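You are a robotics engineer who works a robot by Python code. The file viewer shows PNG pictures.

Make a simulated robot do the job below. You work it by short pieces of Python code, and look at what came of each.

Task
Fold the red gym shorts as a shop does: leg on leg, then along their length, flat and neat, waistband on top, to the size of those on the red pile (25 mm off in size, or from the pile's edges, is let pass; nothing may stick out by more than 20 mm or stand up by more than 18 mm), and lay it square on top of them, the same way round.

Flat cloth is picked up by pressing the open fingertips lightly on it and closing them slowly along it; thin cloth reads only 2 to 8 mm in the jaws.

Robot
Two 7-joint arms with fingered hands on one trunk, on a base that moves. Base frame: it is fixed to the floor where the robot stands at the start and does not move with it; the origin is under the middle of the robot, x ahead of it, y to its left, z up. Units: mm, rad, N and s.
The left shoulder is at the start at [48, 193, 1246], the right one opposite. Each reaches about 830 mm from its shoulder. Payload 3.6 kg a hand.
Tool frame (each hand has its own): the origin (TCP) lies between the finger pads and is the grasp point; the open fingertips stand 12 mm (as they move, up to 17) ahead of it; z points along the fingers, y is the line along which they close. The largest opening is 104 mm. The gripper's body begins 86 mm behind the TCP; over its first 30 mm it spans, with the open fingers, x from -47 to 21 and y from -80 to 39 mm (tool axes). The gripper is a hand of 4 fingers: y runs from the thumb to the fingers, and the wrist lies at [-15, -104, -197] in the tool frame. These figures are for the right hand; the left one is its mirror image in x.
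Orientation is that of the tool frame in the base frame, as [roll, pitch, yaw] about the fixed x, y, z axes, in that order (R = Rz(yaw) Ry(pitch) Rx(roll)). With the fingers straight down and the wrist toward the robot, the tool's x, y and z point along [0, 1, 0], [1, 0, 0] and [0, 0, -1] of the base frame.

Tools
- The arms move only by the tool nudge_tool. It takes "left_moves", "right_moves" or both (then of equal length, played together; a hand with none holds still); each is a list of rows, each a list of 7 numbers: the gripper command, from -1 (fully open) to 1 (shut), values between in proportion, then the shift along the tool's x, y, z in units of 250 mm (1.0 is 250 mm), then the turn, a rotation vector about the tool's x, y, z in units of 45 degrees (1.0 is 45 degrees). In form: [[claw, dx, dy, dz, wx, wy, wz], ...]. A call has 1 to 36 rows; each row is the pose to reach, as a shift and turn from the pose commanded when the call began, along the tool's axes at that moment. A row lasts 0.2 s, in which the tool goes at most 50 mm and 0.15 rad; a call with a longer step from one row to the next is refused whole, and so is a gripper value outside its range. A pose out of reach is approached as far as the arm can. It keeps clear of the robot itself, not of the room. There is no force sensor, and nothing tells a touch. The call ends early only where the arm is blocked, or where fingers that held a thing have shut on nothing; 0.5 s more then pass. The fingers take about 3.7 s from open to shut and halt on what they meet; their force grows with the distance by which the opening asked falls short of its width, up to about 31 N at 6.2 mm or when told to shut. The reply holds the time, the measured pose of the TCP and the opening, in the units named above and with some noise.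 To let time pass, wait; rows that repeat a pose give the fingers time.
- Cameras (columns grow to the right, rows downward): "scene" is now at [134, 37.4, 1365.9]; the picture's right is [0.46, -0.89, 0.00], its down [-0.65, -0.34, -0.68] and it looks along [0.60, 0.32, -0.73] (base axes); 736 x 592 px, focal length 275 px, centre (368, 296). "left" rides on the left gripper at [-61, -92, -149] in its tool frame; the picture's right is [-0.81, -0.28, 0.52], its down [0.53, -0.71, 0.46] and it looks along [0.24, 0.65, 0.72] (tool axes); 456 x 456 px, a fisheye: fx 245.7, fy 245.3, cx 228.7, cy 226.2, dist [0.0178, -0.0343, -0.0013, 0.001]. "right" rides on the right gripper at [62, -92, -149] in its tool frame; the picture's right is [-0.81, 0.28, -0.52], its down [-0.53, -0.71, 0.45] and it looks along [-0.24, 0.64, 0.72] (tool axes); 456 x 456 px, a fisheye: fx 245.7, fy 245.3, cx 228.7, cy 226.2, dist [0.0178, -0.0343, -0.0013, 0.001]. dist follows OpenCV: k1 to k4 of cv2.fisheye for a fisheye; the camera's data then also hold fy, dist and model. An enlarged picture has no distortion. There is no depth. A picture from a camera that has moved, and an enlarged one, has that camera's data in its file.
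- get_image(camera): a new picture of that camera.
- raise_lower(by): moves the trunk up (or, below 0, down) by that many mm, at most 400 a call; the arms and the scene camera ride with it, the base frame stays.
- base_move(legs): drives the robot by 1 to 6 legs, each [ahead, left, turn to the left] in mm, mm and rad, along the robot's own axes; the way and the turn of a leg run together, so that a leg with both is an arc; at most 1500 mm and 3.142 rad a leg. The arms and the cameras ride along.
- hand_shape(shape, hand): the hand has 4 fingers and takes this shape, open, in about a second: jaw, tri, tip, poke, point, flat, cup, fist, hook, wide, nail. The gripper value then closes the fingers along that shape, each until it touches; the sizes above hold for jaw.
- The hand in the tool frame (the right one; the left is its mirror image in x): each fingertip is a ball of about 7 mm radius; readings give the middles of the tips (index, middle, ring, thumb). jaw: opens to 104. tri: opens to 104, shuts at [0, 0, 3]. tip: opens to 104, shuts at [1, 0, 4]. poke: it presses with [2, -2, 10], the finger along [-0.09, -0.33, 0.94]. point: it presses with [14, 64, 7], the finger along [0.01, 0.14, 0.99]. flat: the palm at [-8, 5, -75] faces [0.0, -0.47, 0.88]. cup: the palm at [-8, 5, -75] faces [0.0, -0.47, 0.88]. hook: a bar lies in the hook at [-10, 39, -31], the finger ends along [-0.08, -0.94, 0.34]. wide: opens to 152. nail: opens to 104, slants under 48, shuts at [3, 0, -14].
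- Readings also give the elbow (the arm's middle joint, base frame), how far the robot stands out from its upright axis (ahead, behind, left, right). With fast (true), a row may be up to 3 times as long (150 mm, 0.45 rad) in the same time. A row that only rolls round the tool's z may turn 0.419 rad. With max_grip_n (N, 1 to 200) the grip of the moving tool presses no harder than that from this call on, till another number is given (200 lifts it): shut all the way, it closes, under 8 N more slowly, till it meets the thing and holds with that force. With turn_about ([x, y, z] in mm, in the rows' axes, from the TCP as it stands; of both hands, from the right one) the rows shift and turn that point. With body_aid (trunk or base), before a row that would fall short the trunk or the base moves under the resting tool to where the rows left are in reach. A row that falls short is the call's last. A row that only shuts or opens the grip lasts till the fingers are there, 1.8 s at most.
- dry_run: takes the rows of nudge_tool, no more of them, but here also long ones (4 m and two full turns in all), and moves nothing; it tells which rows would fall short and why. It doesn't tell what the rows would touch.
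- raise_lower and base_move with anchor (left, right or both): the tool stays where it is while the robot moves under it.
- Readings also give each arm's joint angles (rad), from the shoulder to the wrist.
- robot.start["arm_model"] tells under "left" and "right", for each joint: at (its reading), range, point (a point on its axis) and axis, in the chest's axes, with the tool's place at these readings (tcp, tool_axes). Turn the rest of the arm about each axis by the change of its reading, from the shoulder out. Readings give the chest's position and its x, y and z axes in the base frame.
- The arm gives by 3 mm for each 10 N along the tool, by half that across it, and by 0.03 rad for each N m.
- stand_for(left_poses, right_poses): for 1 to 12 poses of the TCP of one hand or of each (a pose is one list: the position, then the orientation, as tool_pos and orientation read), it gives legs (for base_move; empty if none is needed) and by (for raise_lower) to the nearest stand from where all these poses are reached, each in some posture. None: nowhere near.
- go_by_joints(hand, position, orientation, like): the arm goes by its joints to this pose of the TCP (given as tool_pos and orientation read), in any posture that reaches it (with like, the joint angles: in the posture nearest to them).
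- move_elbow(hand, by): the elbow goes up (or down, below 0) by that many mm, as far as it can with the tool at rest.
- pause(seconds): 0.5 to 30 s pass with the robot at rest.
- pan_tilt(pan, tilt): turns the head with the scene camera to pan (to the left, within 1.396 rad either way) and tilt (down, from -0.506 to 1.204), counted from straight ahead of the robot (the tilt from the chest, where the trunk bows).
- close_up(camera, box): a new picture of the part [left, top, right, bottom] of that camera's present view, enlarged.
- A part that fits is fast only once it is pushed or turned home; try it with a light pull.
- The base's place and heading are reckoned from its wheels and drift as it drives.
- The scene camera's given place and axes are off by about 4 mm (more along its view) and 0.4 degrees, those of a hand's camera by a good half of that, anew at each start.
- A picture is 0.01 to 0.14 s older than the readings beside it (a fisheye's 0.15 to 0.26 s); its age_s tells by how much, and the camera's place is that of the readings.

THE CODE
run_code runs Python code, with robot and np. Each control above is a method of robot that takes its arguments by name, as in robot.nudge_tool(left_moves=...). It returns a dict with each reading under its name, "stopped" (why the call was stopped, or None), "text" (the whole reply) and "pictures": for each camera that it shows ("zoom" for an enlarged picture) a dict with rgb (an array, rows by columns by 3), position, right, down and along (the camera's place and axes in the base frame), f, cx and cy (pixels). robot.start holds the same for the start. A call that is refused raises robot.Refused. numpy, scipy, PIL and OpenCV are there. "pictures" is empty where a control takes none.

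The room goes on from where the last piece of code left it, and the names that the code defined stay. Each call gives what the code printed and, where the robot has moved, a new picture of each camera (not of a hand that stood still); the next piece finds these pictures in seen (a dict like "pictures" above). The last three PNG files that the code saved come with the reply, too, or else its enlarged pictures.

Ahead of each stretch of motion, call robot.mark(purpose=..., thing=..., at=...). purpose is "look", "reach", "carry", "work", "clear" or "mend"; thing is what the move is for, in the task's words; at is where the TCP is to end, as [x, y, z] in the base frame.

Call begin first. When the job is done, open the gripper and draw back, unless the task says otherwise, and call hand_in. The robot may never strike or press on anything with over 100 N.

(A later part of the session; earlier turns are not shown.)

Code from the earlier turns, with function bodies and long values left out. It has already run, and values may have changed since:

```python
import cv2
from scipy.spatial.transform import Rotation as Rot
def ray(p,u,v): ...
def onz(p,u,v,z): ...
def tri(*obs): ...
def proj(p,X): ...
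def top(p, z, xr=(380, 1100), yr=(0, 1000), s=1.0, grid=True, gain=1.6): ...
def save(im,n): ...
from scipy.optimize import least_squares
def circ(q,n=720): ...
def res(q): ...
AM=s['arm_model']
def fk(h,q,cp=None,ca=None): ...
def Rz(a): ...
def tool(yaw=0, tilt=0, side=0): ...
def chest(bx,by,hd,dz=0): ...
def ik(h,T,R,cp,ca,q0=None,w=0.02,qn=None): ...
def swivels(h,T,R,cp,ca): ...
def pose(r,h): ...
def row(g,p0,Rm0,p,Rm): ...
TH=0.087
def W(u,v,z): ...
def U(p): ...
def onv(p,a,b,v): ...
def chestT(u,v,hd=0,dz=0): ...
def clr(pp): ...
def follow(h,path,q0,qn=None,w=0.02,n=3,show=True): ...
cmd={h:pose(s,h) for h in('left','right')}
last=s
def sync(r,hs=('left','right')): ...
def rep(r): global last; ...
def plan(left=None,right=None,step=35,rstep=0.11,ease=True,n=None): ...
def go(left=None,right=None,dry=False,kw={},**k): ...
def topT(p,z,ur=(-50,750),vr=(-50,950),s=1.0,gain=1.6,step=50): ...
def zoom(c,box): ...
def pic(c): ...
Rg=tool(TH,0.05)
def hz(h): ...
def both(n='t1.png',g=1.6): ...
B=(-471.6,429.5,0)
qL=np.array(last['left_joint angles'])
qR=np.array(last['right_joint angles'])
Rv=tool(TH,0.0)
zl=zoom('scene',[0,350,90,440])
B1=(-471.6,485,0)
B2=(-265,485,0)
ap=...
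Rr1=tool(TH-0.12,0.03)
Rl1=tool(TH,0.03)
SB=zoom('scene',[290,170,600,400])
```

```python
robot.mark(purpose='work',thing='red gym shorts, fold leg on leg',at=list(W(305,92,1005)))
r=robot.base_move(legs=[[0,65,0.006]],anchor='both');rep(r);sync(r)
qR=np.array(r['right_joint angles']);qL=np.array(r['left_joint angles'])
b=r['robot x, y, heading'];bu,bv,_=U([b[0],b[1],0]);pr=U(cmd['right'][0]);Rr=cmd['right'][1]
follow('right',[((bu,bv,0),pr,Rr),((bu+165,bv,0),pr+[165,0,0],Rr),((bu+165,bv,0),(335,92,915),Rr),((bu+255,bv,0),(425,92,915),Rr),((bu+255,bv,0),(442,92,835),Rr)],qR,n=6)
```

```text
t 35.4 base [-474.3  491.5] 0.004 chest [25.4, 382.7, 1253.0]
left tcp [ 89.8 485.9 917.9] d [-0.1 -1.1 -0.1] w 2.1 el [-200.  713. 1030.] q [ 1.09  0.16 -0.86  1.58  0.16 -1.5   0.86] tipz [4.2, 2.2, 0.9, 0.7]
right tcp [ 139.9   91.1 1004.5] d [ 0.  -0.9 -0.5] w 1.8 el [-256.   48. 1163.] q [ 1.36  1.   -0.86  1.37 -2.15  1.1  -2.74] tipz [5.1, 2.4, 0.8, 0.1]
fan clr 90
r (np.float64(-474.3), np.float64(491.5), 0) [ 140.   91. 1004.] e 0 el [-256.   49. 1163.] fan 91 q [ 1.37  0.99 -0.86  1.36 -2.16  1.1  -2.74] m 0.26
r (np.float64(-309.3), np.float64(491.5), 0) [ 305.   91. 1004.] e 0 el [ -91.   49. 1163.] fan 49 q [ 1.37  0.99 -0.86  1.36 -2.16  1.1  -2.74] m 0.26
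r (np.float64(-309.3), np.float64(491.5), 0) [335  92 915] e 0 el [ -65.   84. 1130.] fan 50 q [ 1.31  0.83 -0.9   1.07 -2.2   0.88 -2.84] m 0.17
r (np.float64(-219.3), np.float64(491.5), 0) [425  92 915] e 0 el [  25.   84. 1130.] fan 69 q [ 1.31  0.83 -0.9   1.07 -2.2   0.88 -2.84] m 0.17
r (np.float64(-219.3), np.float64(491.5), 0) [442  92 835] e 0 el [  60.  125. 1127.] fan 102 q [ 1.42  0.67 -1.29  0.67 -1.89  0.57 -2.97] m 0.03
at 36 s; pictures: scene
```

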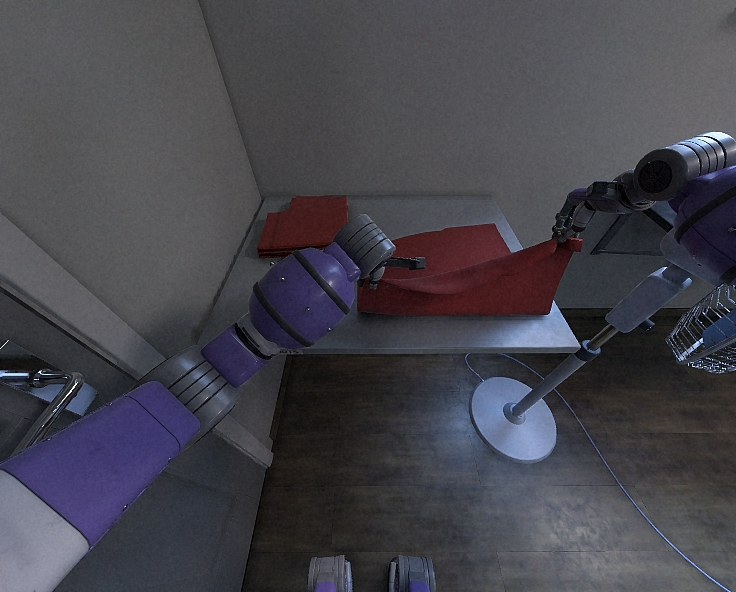

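```python
r=robot.base_move(legs=[[165,0,0]]);sync(r);rep(r)
SB=zoom('scene',[300,170,640,450]);save(np.clip(SB['rgb']*1.6,0,255).astype('u1'),'t1.png');save(topT(SB,805,ur=(-50,650),vr=(-50,700)),'t2.png')
```

```text
t 37.9 base [-314.1  492.2] -0.002 chest [183.8, 397.3, 1253.0]
left tcp [248.9 487.6 918.1] d [0. 0. 0.] w 2.1 el [ -41.  714. 1030.] q [ 1.09  0.16 -0.86  1.58  0.16 -1.5   0.86] tipz [4.2, 2.2, 0.9, 0.7]
right tcp [ 299.6   92.8 1004.8] d [0. 0. 0.] w 1.8 el [ -96.   50. 1163.] q [ 1.36  1.   -0.86  1.37 -2.15  1.1  -2.74] tipz [5.1, 2.4, 0.8, 0.1]
fan clr 50
at 39 s; pictures: scene, right, left, t1.png, t2.png
```

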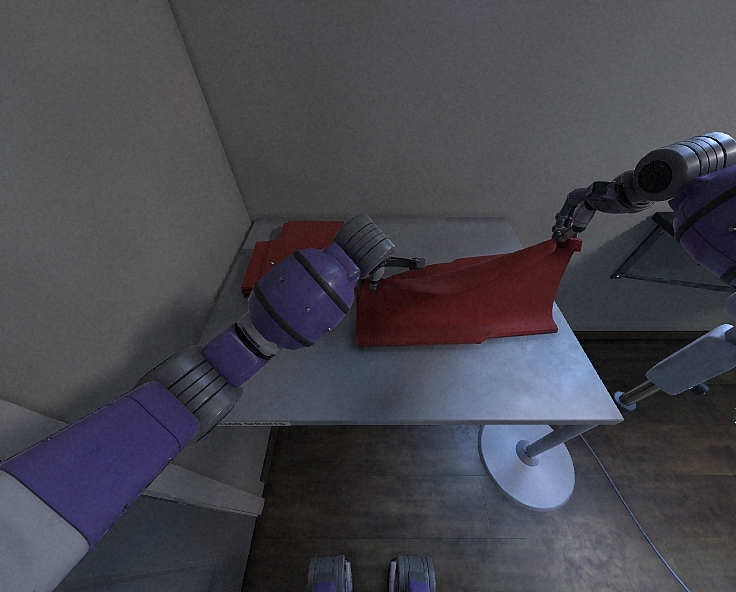

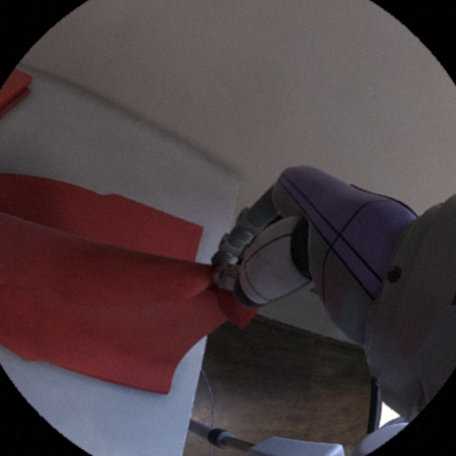

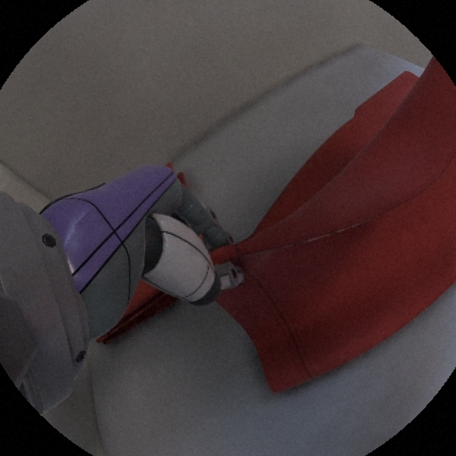

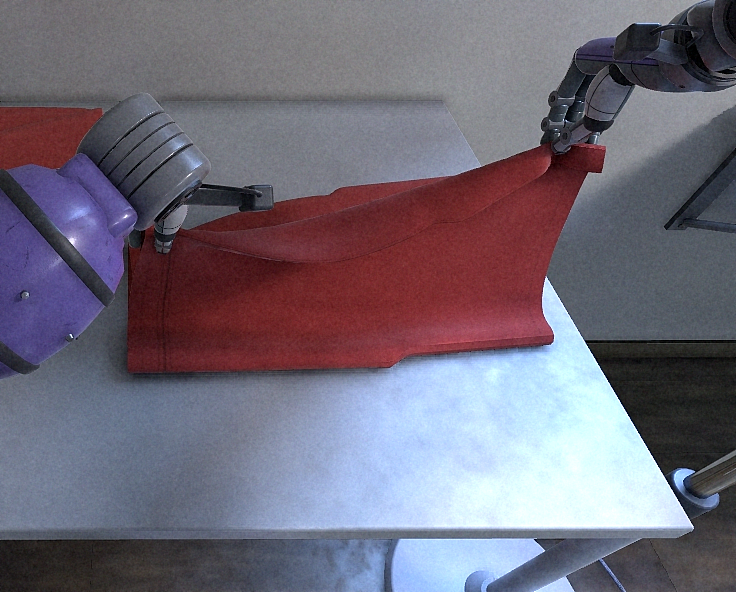

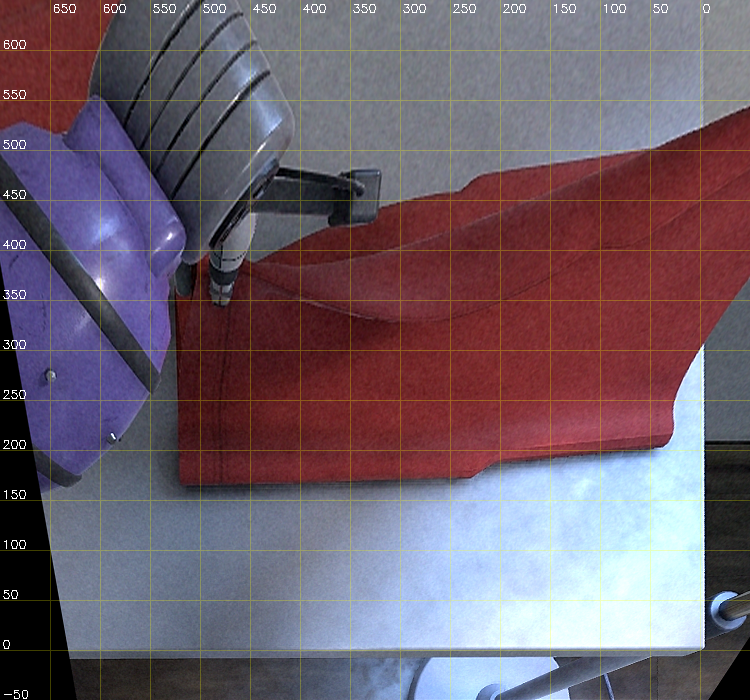

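```python
robot.mark(purpose='work',thing='red gym shorts, fold leg on leg',at=list(W(432,96,900)))
Rr2=tool(TH-0.12,0.0);Rl2=tool(TH,0.0)
r=go(left=[((296,490,875),Rl2,1)],right=[((335,95,915),Rr2,1)],step=22)
r=robot.base_move(legs=[[100,0,0]],anchor='left');sync(r);rep(r)
SB=zoom('scene',[280,190,660,490]);save(np.clip(SB['rgb']*1.6,0,255).astype('u1'),'t1.png');save(topT(SB,805,ur=(50,650),vr=(-50,700),s=1.3),'t2.png')
```

```text
t 40.3 base [-313.9  492.2] -0.002 chest [184.5, 397.3, 1253.0]
left tcp [296.6 489.9 874.7] d [ 0.6 -0.1 -0.3] w 2.1 el [ -28.  692. 1042.] q [ 1.15  0.09 -0.85  1.25  0.19 -1.28  0.78] tipz [4.2, 1.7, 0.9, 0.7]
right tcp [335.6  95.  914.3] d [ 0.6  0.1 -0.7] w 1.8 el [ -59.   92. 1133.] q [ 1.34  0.8  -0.91  1.02 -2.17  0.91 -2.87] tipz [5.1, 2.4, 0.8, 0.1]
fan clr 76
t 43.4 base [-214.   491.6] 0.003 chest [283.0, 406.2, 1252.9]
left tcp [295.7 490.  874.8] d [0. 0. 0.] w 2.1 el [  24.  730. 1001.] q [ 0.96  0.22 -0.91  1.72  0.11 -1.52  0.91] tipz [4.2, 1.7, 0.9, 0.7]
right tcp [434.3  95.5 914.8] d [0. 0. 0.] w 1.8 el [  40.   92. 1133.] q [ 1.34  0.8  -0.91  1.02 -2.18  0.91 -2.87] tipz [5.1, 2.4, 0.8, 0.1]
fan clr 111
at 44 s; pictures: scene, right, left, t1.png, t2.png
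```

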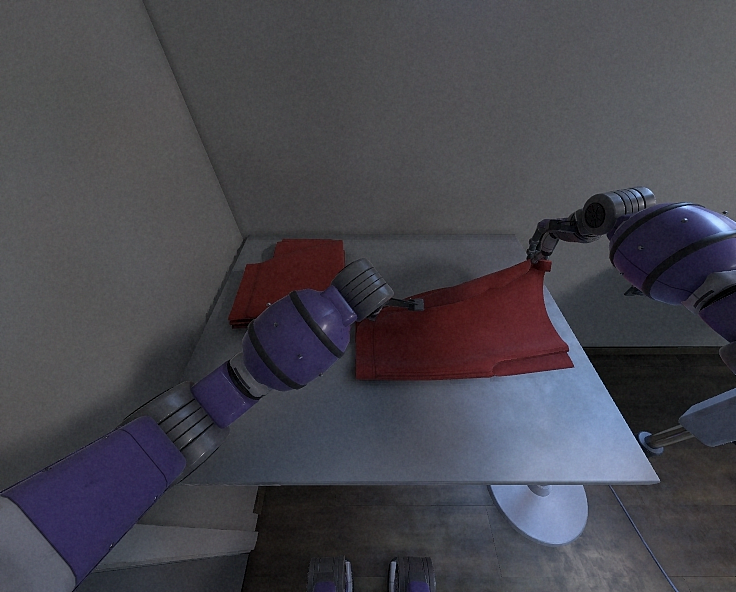

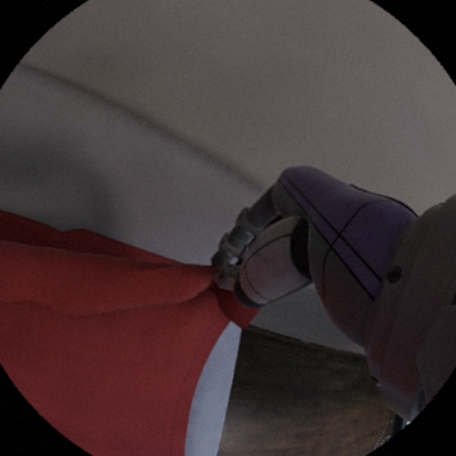

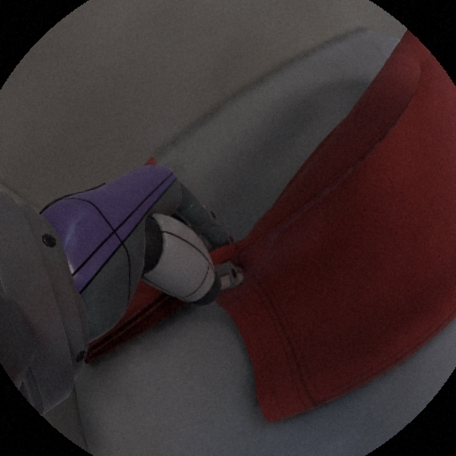

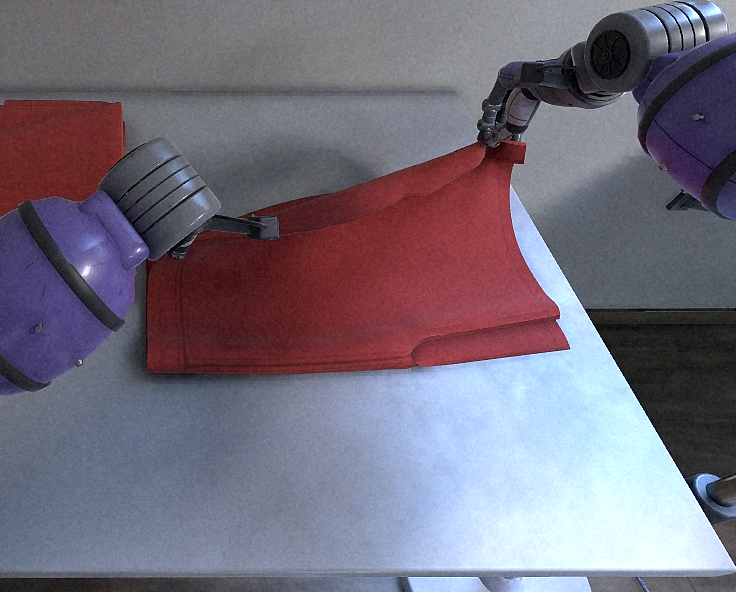

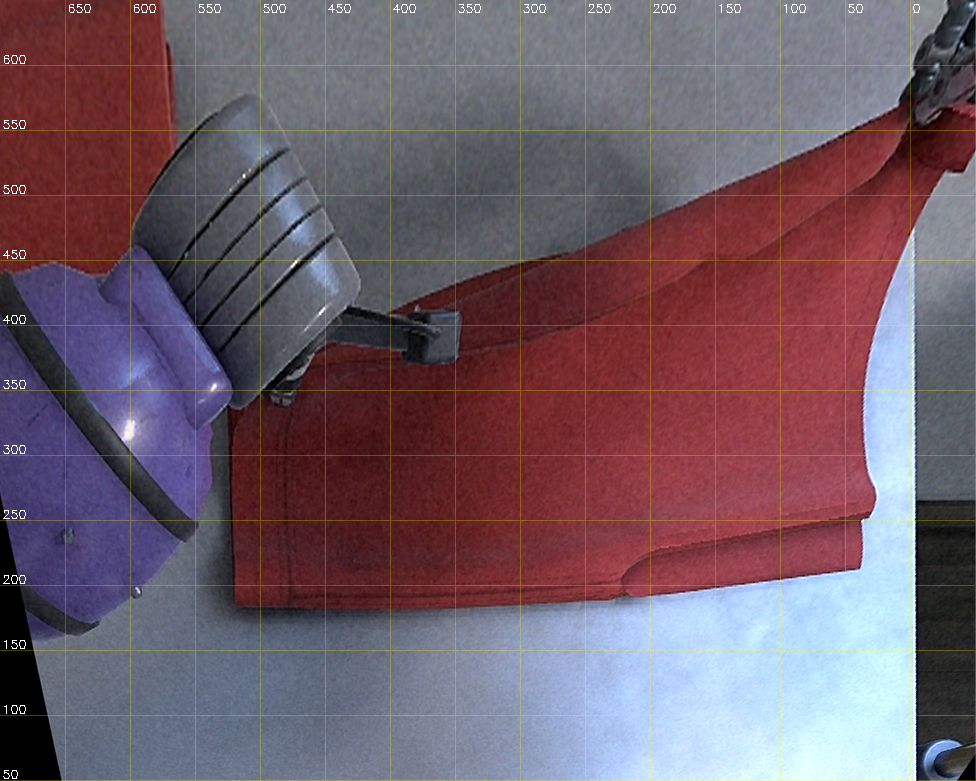

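```python
Rl3=tool(TH,-0.35)
r=go(left=[((294,492,836),Rl3,1)],right=[((428,100,836),tool(TH-0.12,0.0),1)],step=14,rstep=0.06)
SB=zoom('scene',[280,190,660,490]);save(np.clip(SB['rgb']*1.6,0,255).astype('u1'),'t1.png');save(topT(SB,808,ur=(50,650),vr=(-50,700),s=1.3),'t2.png')
```

```text
t 45.9 base [-213.8  491.6] 0.003 chest [283.7, 406.2, 1252.9]
left tcp [294.7 492.  836.7] d [0.7 0.  0.7] w 2.1 el [  50.  698. 1019.] q [ 1.05  0.11 -0.82  1.37  0.36 -1.57  0.76] tipz [4.2, 1.7, 0.9, 0.7]
right tcp [428.7  99.6 835.5] d [ 0.7 -0.3 -0.5] w 1.8 el [  43.  113. 1104.] q [ 1.25  0.72 -0.94  0.86 -2.18  0.73 -2.91] tipz [5.1, 2.4, 0.8, 0.1]
fan clr 125
at 46 s; pictures: scene, right, left, t1.png, t2.png
```

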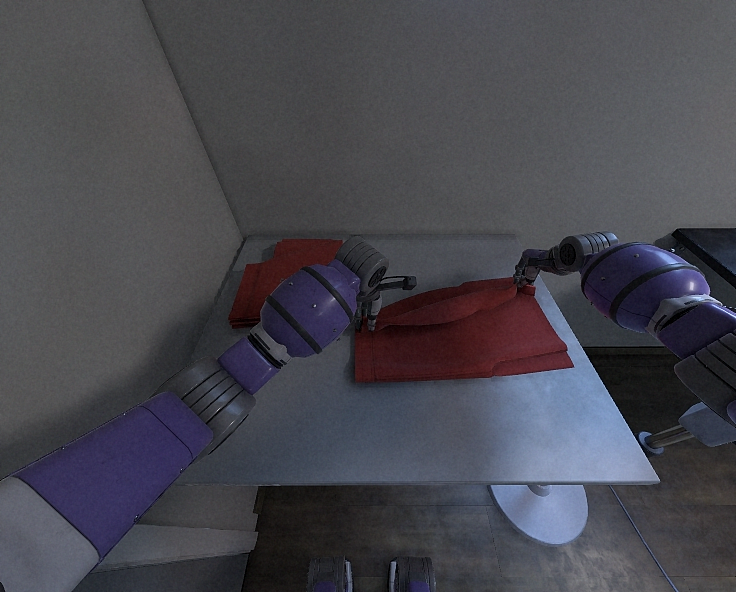

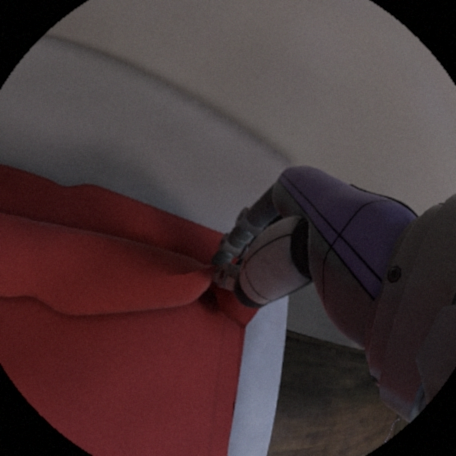

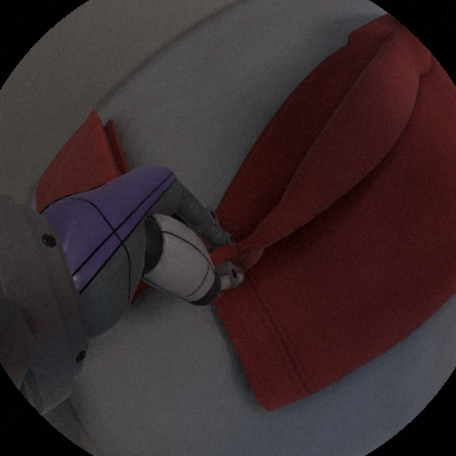

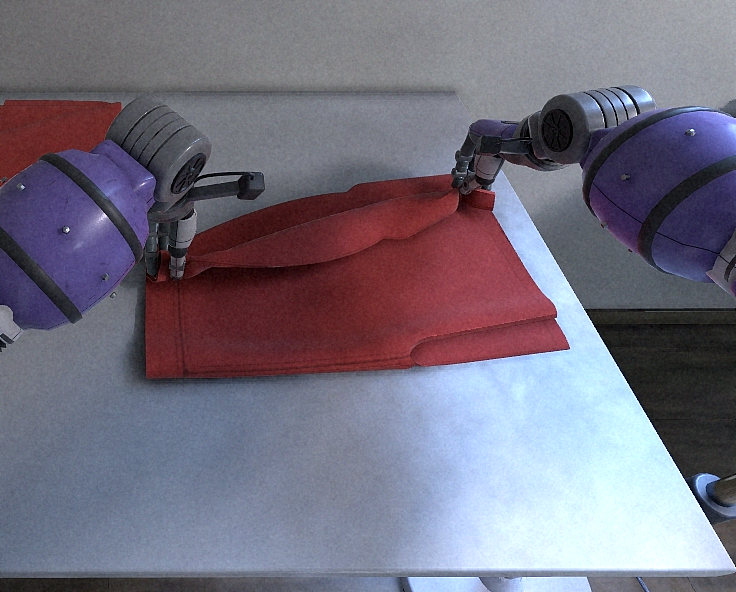

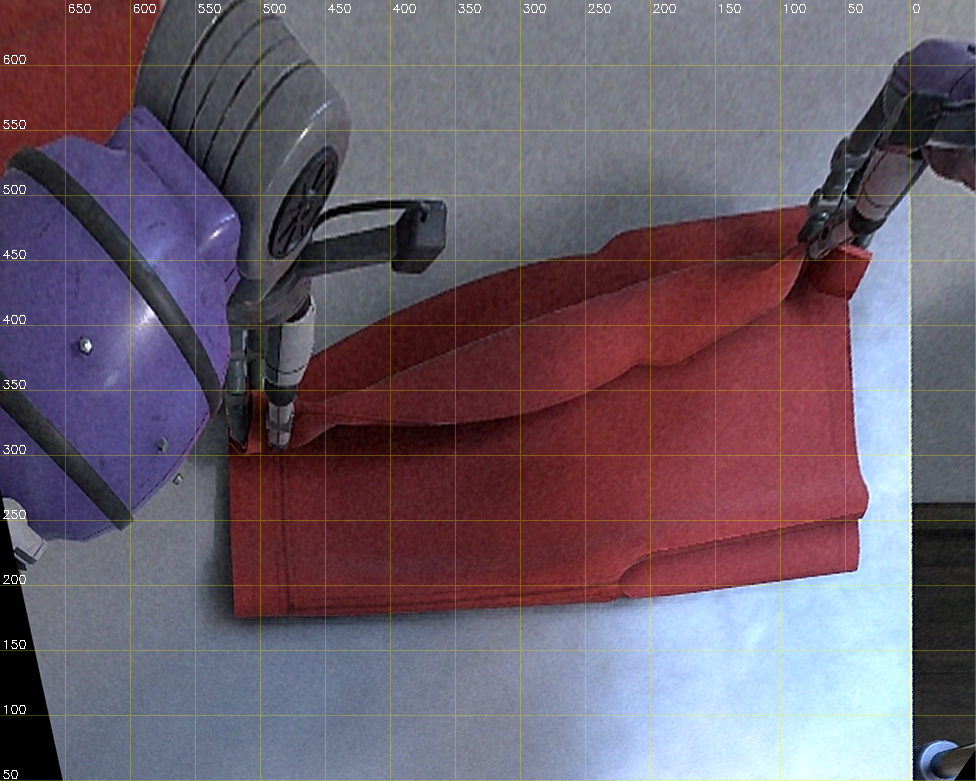

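```python
a=zoom('scene',[470,320,590,400]);b=zoom('scene',[345,320,465,400])
save(np.clip(np.hstack([b['rgb'],a['rgb']])*1.8,0,255).astype('u1'),'t1.png')
c=zoom('left',[200,180,456,436]);d=zoom('right',[60,170,320,430])
save(np.clip(cv2.resize(np.hstack([c['rgb'],d['rgb']]),None,fx=1.6,fy=1.6,interpolation=cv2.INTER_CUBIC)*2.2,0,255).astype('u1'),'t2.png')
save(np.hstack([topT(pic('left'),808,ur=(130,520),vr=(0,560),s=1.3,gain=2.5,step=20),topT(pic('right'),808,ur=(130,520),vr=(0,560),s=1.3,gain=2.2,step=20)]),'t3.png')
```

```text
at 46 s; pictures: t1.png, t2.png, t3.png
```

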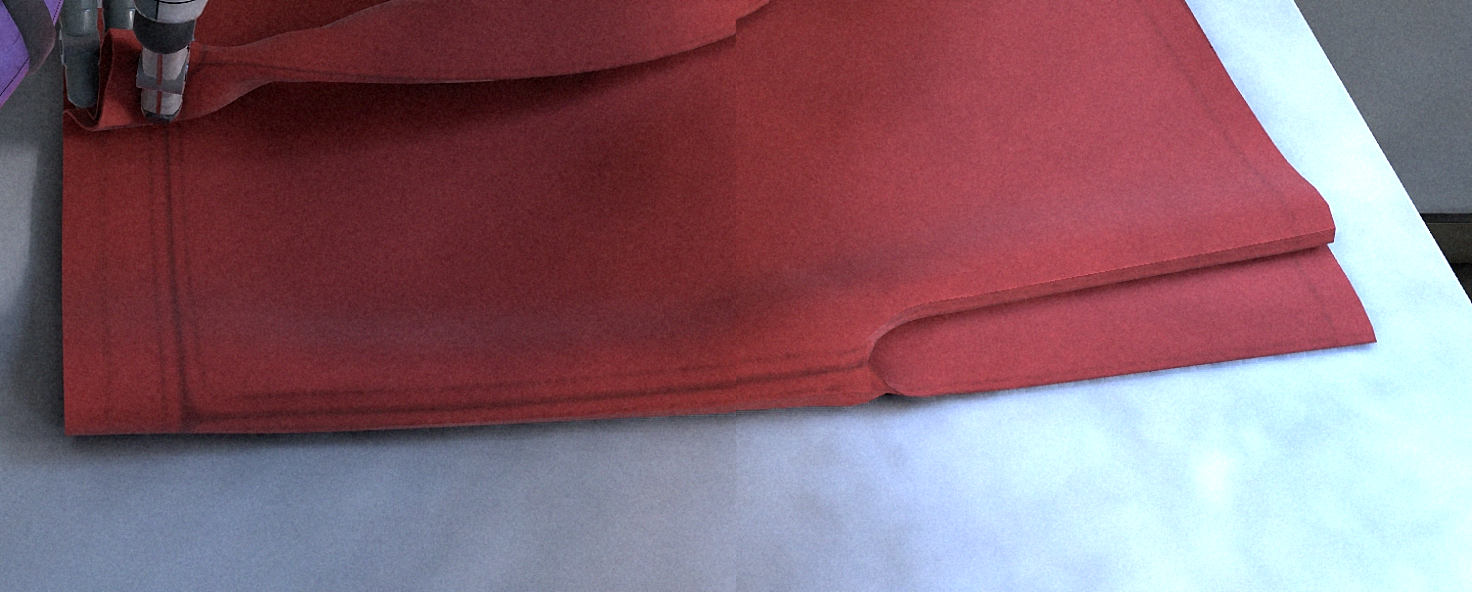

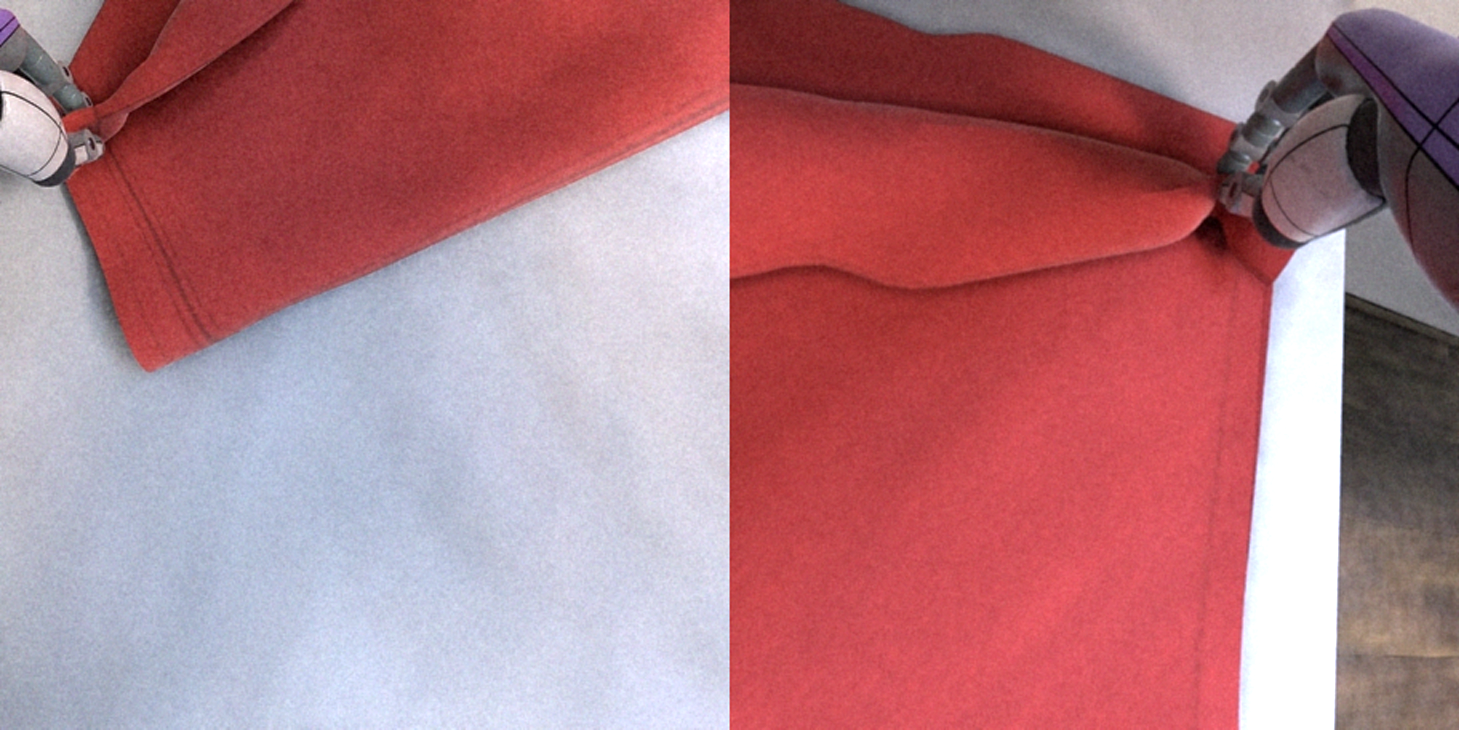

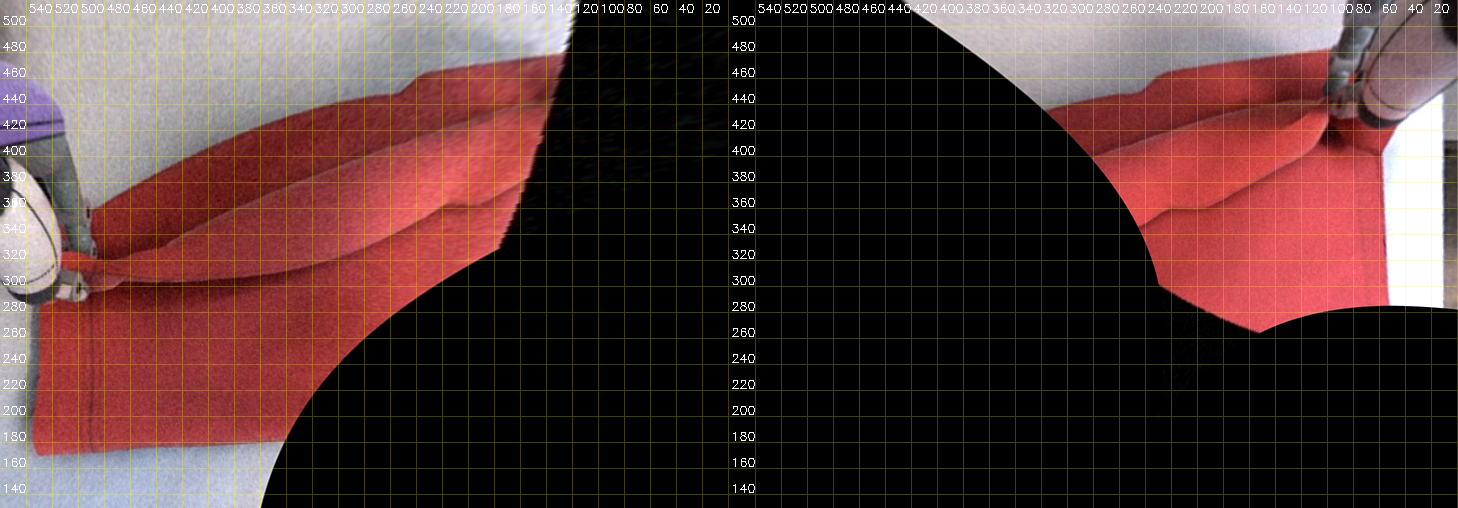

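```python
qR=np.array(last['right_joint angles']);qL=np.array(last['left_joint angles'])
Bn=(-213.8,491.6,0)
for yw,tl,vv in ((-0.12,0,100),(-0.3,0,110),(-0.3,-0.2,110),(-0.12,0.3,110)):
    Rr=tool(TH+yw,tl)
    follow('right',[(Bn,(428,100,836),tool(TH-.12)),(Bn,(350,vv,950),Rr),(Bn,(270,vv,1010),Rr),(Bn,(195,vv,1040),Rr)],qR,n=5);print()
Rr=tool(TH-.12)
follow('right',[(Bn,(428,100,836),Rr),(Bn,(390,100,915),Rr),((-314,491.6,0),(290,100,915),Rr),((-314,491.6,0),(270,100,1010),Rr),((-314,491.6,0),(195,100,1040),Rr)],qR,n=5);print()
follow('left',[(Bn,(294,492,836),Rl3),(Bn,(250,490,900),Rl2),(Bn,(185,490,935),Rl2)],qL)
```

```text
r (-213.8, 491.6, 0) [428 100 836] e 0 el [  42.  113. 1104.] fan 125 q [ 1.26  0.71 -0.94  0.86 -2.18  0.73 -2.91] m 0.09
r (-213.8, 491.6, 0) [350 100 950] e 0 el [ -37.   29. 1154.] fan 27 q [ 1.19  1.11 -0.88  1.56 -2.19  1.01 -2.59] m 0.41
r (-213.8, 491.6, 0) [ 270  100 1010] e 0 el [-105.   -7. 1212.] fan 17 q [ 1.13  1.42 -0.83  1.93 -2.08  1.04 -2.44] m 0.56
r (-213.8, 491.6, 0) [ 195  100 1040] e 0 el [-174.  -13. 1281.] fan 36 q [ 1.12  1.74 -0.88  2.2  -1.99  0.92 -2.33] m 0.32

r (-213.8, 491.6, 0) [428 100 836] e 0 el [  42.  113. 1104.] fan 125 q [ 1.26  0.71 -0.94  0.86 -2.18  0.73 -2.91] m 0.09
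r (-213.8, 491.6, 0) [350 110 950] e 0 el [ -29.   35. 1146.] fan 33 q [ 1.18  1.07 -0.87  1.61 -2.35  1.13 -2.33] m 0.51
r (-213.8, 491.6, 0) [ 270  110 1010] e 0 el [ -93.   -3. 1200.] fan 16 q [ 1.13  1.36 -0.81  1.99 -2.23  1.2  -2.19] m 0.52
r (-213.8, 491.6, 0) [ 195  110 1040] e 0 el [-160.  -14. 1268.] fan 28 q [ 1.1   1.68 -0.83  2.26 -2.12  1.1  -2.06] m 0.25

r (-213.8, 491.6, 0) [428 100 836] e 0 el [  42.  113. 1104.] fan 125 q [ 1.26  0.71 -0.94  0.86 -2.18  0.73 -2.91] m 0.09
r (-213.8, 491.6, 0) [350 110 950] e 0 el [   3.   53. 1151.] fan 63 q [ 1.32  0.98 -0.91  1.41 -2.17  1.29 -2.5 ] m 0.5
r (-213.8, 491.6, 0) [ 270  110 1010] e 0 el [ -62.    8. 1190.] fan 23 q [ 1.27  1.26 -0.85  1.82 -2.05  1.39 -2.36] m 0.62
r (-213.8, 491.6, 0) [ 195  110 1040] e 0 el [-130.  -13. 1240.] fan 24 q [ 1.22  1.54 -0.83  2.1  -1.91  1.33 -2.25] m 0.41

r (-213.8, 491.6, 0) [428 100 836] e 0 el [  42.  113. 1104.] fan 125 q [ 1.26  0.71 -0.94  0.86 -2.18  0.73 -2.91] m 0.09
r (-213.8, 491.6, 0) [350 110 950] e 0 el [ -78.   16. 1144.] fan 9 q [ 0.91  1.19 -0.76  1.77 -2.61  0.74 -2.23] m 0.25
r (-213.8, 491.6, 0) [ 270  110 1010] e 0 el [-139.  -14. 1238.] fan 11 q [ 0.8   1.57 -0.73  2.13 -2.6   0.74 -1.95] m 0.26
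r (-213.8, 491.6, 0) [ 195  110 1040] e 0 el [-195.   -3. 1327.] fan 63 q [ 0.89  1.92 -0.93  2.38 -2.75  0.62 -1.64] m 0.11

r (-213.8, 491.6, 0) [428 100 836] e 0 el [  42.  113. 1104.] fan 125 q [ 1.26  0.71 -0.94  0.86 -2.18  0.73 -2.91] m 0.09
r (-213.8, 491.6, 0) [390 100 915] e 0 el [  -2.   57. 1133.] fan 60 q [ 1.23  0.95 -0.91  1.31 -2.21  0.94 -2.7 ] m 0.3
r (-314, 491.6, 0) [290 100 915] e 0 el [-102.   58. 1133.] fan 43 q [ 1.23  0.95 -0.91  1.31 -2.21  0.94 -2.7 ] m 0.3
r (-314, 491.6, 0) [ 270  100 1010] e 0 el [-116.   35. 1169.] fan 43 q [ 1.34  1.07 -0.86  1.51 -2.14  1.15 -2.67] m 0.34
r (-314, 491.6, 0) [ 195  100 1040] e 0 el [-181.   -0. 1203.] fan 41 q [ 1.25  1.33 -0.82  1.84 -2.05  1.16 -2.52] m 0.48

l (-213.8, 491.6, 0) [294 492 836] e 0 el [  49.  698. 1020.] fan 586 q [ 1.05  0.11 -0.82  1.37  0.36 -1.57  0.76] m 0.43
l (-213.8, 491.6, 0) [250 490 900] e 0 el [ 10. 738. 993.] fan 546 q [ 0.9   0.25 -0.92  1.93  0.08 -1.68  0.95] m 0.33
l (-213.8, 491.6, 0) [185 490 935] e 0 el [ -3. 740. 985.] fan 529 q [ 0.86  0.26 -0.96  2.2   0.03 -1.91  0.99] m 0.1
at 46 s; pictures: none, as the robot has not moved
```

```python
def elbow_to(h,q,T,R,st,zt):
    cp,ca=chestT(*st);rg=np.array(AM[h]['range'])
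    z0=fk(h,q,cp,ca)[2][3,2]
    for z in np.linspace(z0,zt,6)[1:]:
        def r_(q):
            t,Rr,pp=fk(h,q,cp,ca)
            return np.r_[t-W(*T),Rot.from_matrix(Rr@R.T).as_rotvec()*200,(pp[3,2]-z)*0.1]
        q=least_squares(r_,np.clip(q,rg[:,0]+.031,rg[:,1]-.031),bounds=(rg[:,0]+.03,rg[:,1]-.03),max_nfev=80).x
    return q
Rr=tool(TH-.12)
for zt in (1140,1170,1200):
    q=elbow_to('right',qR,(428,100,836),Rr,Bn,zt)
    follow('right',[(Bn,(428,100,836),Rr),(Bn,(350,100,950),Rr),(Bn,(270,100,1010),Rr),(Bn,(195,100,1040),Rr),(Bn,(265,100,1000),Rr),(Bn,(335,100,950),Rr),(Bn,(395,100,875),Rr),(Bn,(425,100,836),Rr)],q,n=5);print()
```

```text
r (-213.8, 491.6, 0) [428 100 836] e 0 el [  53.  102. 1140.] fan 129 q [ 1.46  0.77 -1.45  0.86 -1.92  0.58 -2.78] m 0.22
r (-213.8, 491.6, 0) [350 100 950] e 0 el [ -29.   20. 1200.] fan 41 q [ 1.57  1.18 -1.41  1.56 -2.09  0.85 -2.47] m 0.53
r (-213.8, 491.6, 0) [ 270  100 1010] e 0 el [-104.   -8. 1233.] fan 33 q [ 1.62  1.45 -1.37  1.93 -2.06  0.98 -2.4 ] m 0.58
r (-213.8, 491.6, 0) [ 195  100 1040] e 0 el [-177.  -15. 1256.] fan 44 q [ 1.64  1.7  -1.35  2.2  -2.    1.   -2.38] m 0.32
r (-213.8, 491.6, 0) [ 265  100 1000] e 0 el [-107.   -9. 1232.] fan 39 q [ 1.6   1.47 -1.39  1.95 -2.08  0.95 -2.38] m 0.57
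r (-213.8, 491.6, 0) [335 100 950] e 0 el [ -42.   14. 1204.] fan 32 q [ 1.56  1.23 -1.42  1.63 -2.11  0.85 -2.43] m 0.57
r (-213.8, 491.6, 0) [395 100 875] e 0 el [  18.   59. 1165.] fan 39 q [ 1.49  0.96 -1.45  1.2  -2.07  0.68 -2.56] m 0.44
r (-213.8, 491.6, 0) [425 100 836] e 0 el [  50.   99. 1140.] fan 86 q [ 1.45  0.78 -1.44  0.88 -1.94  0.58 -2.76] m 0.24

r (-213.8, 491.6, 0) [428 100 836] e 0 el [  67.  105. 1170.] fan 145 q [ 1.64  0.75 -1.89  0.86 -1.68  0.44 -2.71] m 0.29
r (-213.8, 491.6, 0) [350 100 950] e 0 el [ -20.   22. 1237.] fan 63 q [ 1.92  1.17 -1.89  1.56 -2.02  0.72 -2.37] m 0.63
r (-213.8, 491.6, 0) [ 270  100 1010] e 0 el [-102.   -8. 1247.] fan 48 q [ 2.05  1.45 -1.84  1.93 -2.04  0.93 -2.37] m 0.58
r (-213.8, 491.6, 0) [ 195  100 1040] e 0 el [-177.  -15. 1238.] fan 49 q [ 2.11  1.7  -1.77  2.2  -2.01  1.06 -2.41] m 0.32
r (-213.8, 491.6, 0) [ 265  100 1000] e 0 el [-105.   -9. 1245.] fan 47 q [ 2.03  1.46 -1.85  1.95 -2.07  0.91 -2.35] m 0.57
r (-213.8, 491.6, 0) [335 100 950] e 0 el [ -33.   15. 1237.] fan 47 q [ 1.92  1.22 -1.89  1.63 -2.06  0.74 -2.34] m 0.66
r (-213.8, 491.6, 0) [395 100 875] e 0 el [  33.   61. 1202.] fan 61 q [ 1.75  0.95 -1.9   1.2  -1.94  0.53 -2.44] m 0.56
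r (-213.8, 491.6, 0) [425 100 836] e 0 el [  64.  101. 1169.] fan 107 q [ 1.63  0.77 -1.86  0.88 -1.72  0.45 -2.68] m 0.32

r (-213.8, 491.6, 0) [428 100 836] e 0 el [  87.  120. 1200.] fan 175 q [ 1.82  0.67 -2.38  0.86 -1.26  0.27 -2.76] m 0.19
r (-213.8, 491.6, 0) [350 100 950] e 0 el [1.000e+00 3.800e+01 1.292e+03] fan 112 q [ 2.32  1.04 -2.48  1.56 -1.93  0.51 -2.21] m 0.08
r (-213.8, 491.6, 0) [ 270  100 1010] e 0 el [ -97.   -6. 1276.] fan 69 q [ 2.64  1.39 -2.5   1.93 -2.02  0.83 -2.3 ] m 0.07
r (-213.8, 491.6, 0) [ 195  100 1040] e 0 el [-176.  -12. 1206.] fan 49 q [ 2.75  1.75 -2.34  2.2  -2.04  1.16 -2.47] m 0.22
r (-213.8, 491.6, 0) [ 265  100 1000] e 0 el [-100.   -7. 1270.] fan 49 q [ 2.59  1.41 -2.47  1.95 -2.05  0.82 -2.29] m 0.09
r (-213.8, 491.6, 0) [335 100 950] e 0 el [ -15.   27. 1286.] fan 72 q [ 2.32  1.11 -2.45  1.63 -2.    0.55 -2.19] m 0.12
r (-213.8, 491.6, 0) [395 100 875] e 0 el [  57.   79. 1244.] fan 105 q [ 2.01  0.84 -2.4   1.2  -1.79  0.33 -2.3 ] m 0.16
r (-213.8, 491.6, 0) [425 100 836] e 0 el [  79.  111. 1194.] fan 146 q [ 1.78  0.71 -2.23  0.88 -1.46  0.32 -2.68] m 0.32
at 46 s; pictures: none, as the robot has not moved
```

```python
robot.mark(purpose='mend',thing='red gym shorts, leg on leg',at=list(W(195,100,1040)))
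r=robot.move_elbow(hand='right',by=70);rep(r)
if r['right_elbow'][2]>1160:
    r=go(left=[((262,491,885),Rl2,1),((185,490,932),Rl2,1)],right=[((345,100,950),Rr,1),((200,100,1035),Rr,1)],step=24)
    SB=zoom('scene',[280,170,680,490]);save(np.clip(SB['rgb']*1.6,0,255).astype('u1'),'t1.png');save(topT(SB,808,ur=(50,650),vr=(-50,700),s=1.3),'t2.png')
```

```text
t 47.8 base [-213.8  491.5] 0.003 chest [283.7, 406.1, 1252.9]
left tcp [294.7 491.6 836. ] d [ 0.8 -0.3  0. ] w 2.1 el [  50.  698. 1019.] q [ 1.04  0.11 -0.82  1.37  0.36 -1.57  0.76] tipz [4.2, 1.7, 0.9, 0.7]
right tcp [429.  100.1 835.7] d [ 1.   0.2 -0.3] w 1.8 el [  68.  104. 1171.] q [ 1.65  0.76 -1.9   0.86 -1.67  0.43 -2.71] tipz [5.1, 2.4, 0.8, 0.1]
fan clr 145
t 51.5 base [-213.9  491.5] 0.003 chest [283.5, 406.2, 1253.0]
left tcp [185.3 490.1 932.2] d [0.3 0.1 0.2] w 2.1 el [ -4. 741. 984.] q [ 0.85  0.26 -0.96  2.19  0.03 -1.9   0.99] tipz [4.1, 1.7, 0.9, 0.7]
right tcp [ 200.   100.4 1034.9] d [-0.1  0.4 -0.1] w 1.8 el [-172.  -13. 1238.] q [ 2.12  1.69 -1.81  2.18 -2.02  1.04 -2.41] tipz [5.1, 2.4, 0.8, 0.1]
fan clr 62
at 52 s; pictures: scene, right, left, t1.png, t2.png
```

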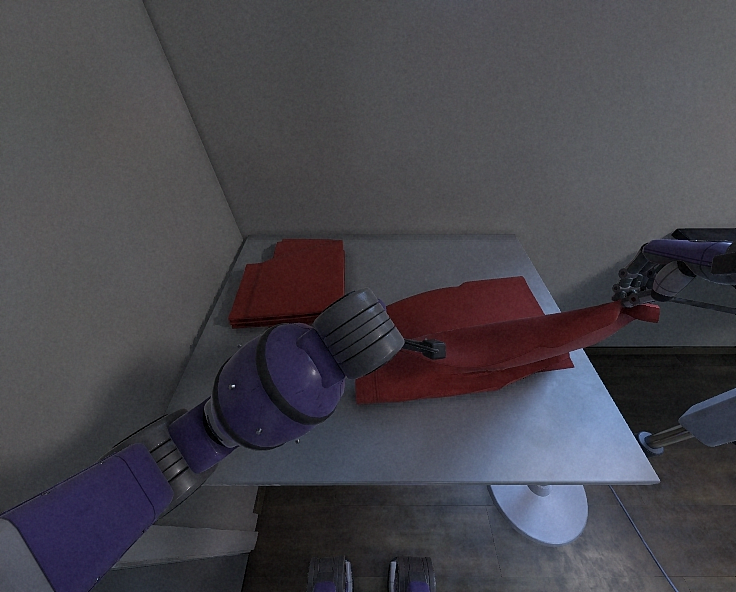

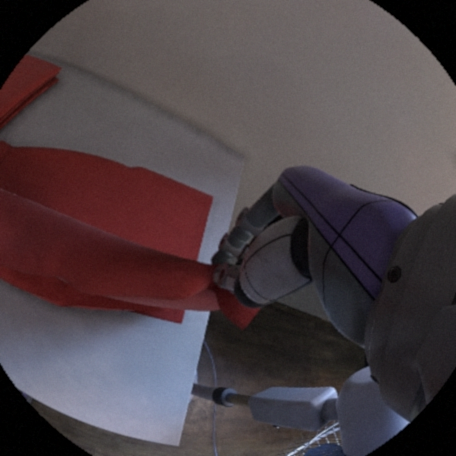

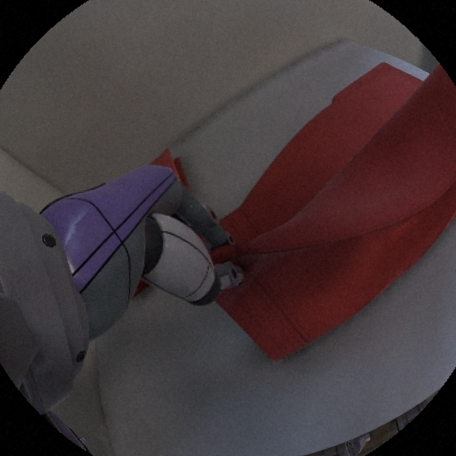

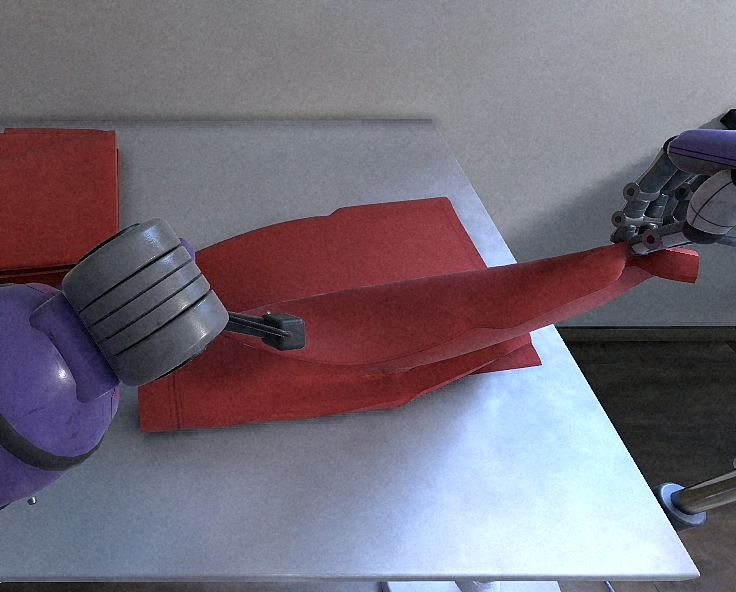

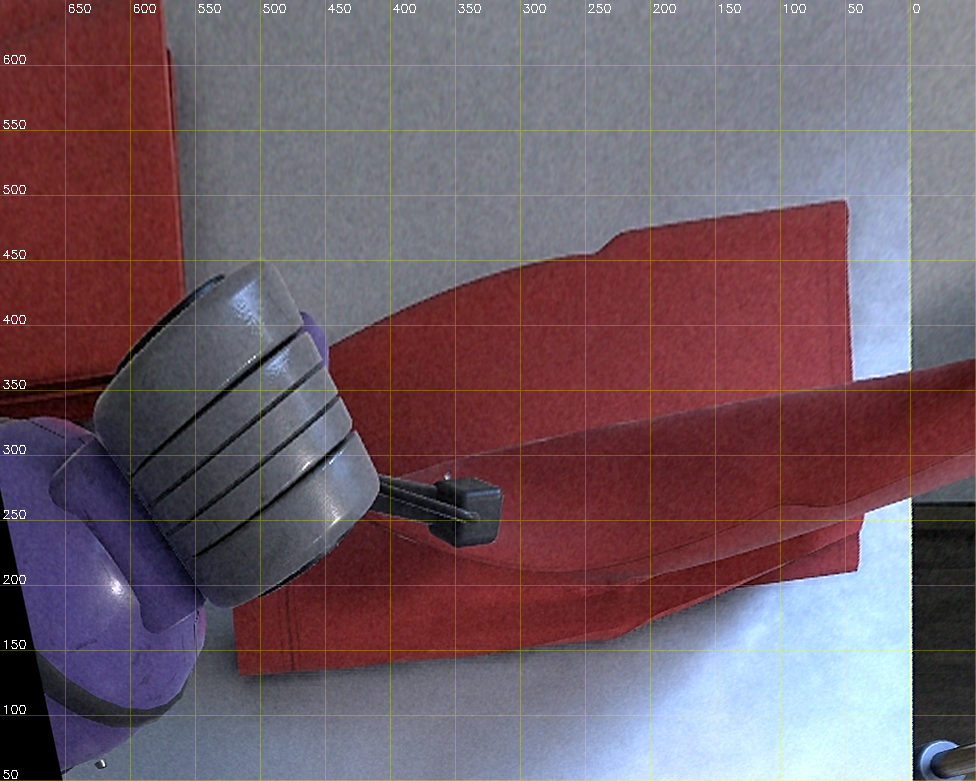

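```python
r=go(right=[((168,100,1068),Rr,1)],step=16)
SB=zoom('scene',[440,280,680,430]);save(np.clip(SB['rgb']*1.6,0,255).astype('u1'),'t1.png')
d=zoom('right',[20,190,280,400]);c=zoom('left',[280,60,456,320])
save(np.clip(cv2.resize(np.hstack([c['rgb'],d['rgb']]),None,fx=1.6,fy=1.6,interpolation=cv2.INTER_CUBIC)*2.0,0,255).astype('u1'),'t2.png')
```

```text
t 54.1 base [-213.9  491.5] 0.003 chest [283.4, 406.2, 1253.3]
left tcp [185.5 490.  932. ] d [0.5 0.1 0. ] w 2.1 el [ -2. 742. 986.] q [ 0.86  0.26 -0.96  2.19  0.04 -1.9   1.  ] tipz [4.1, 1.7, 0.9, 0.7]
right tcp [ 168.5  100.9 1068. ] d [0.4 1.  0. ] w 1.8 el [-202.  -12. 1227.] q [ 2.26  1.8  -1.79  2.28 -1.94  1.18 -2.48] tipz [5.1, 2.4, 0.8, 0.1]
fan clr 73
at 56 s; pictures: scene, right, t1.png, t2.png
```

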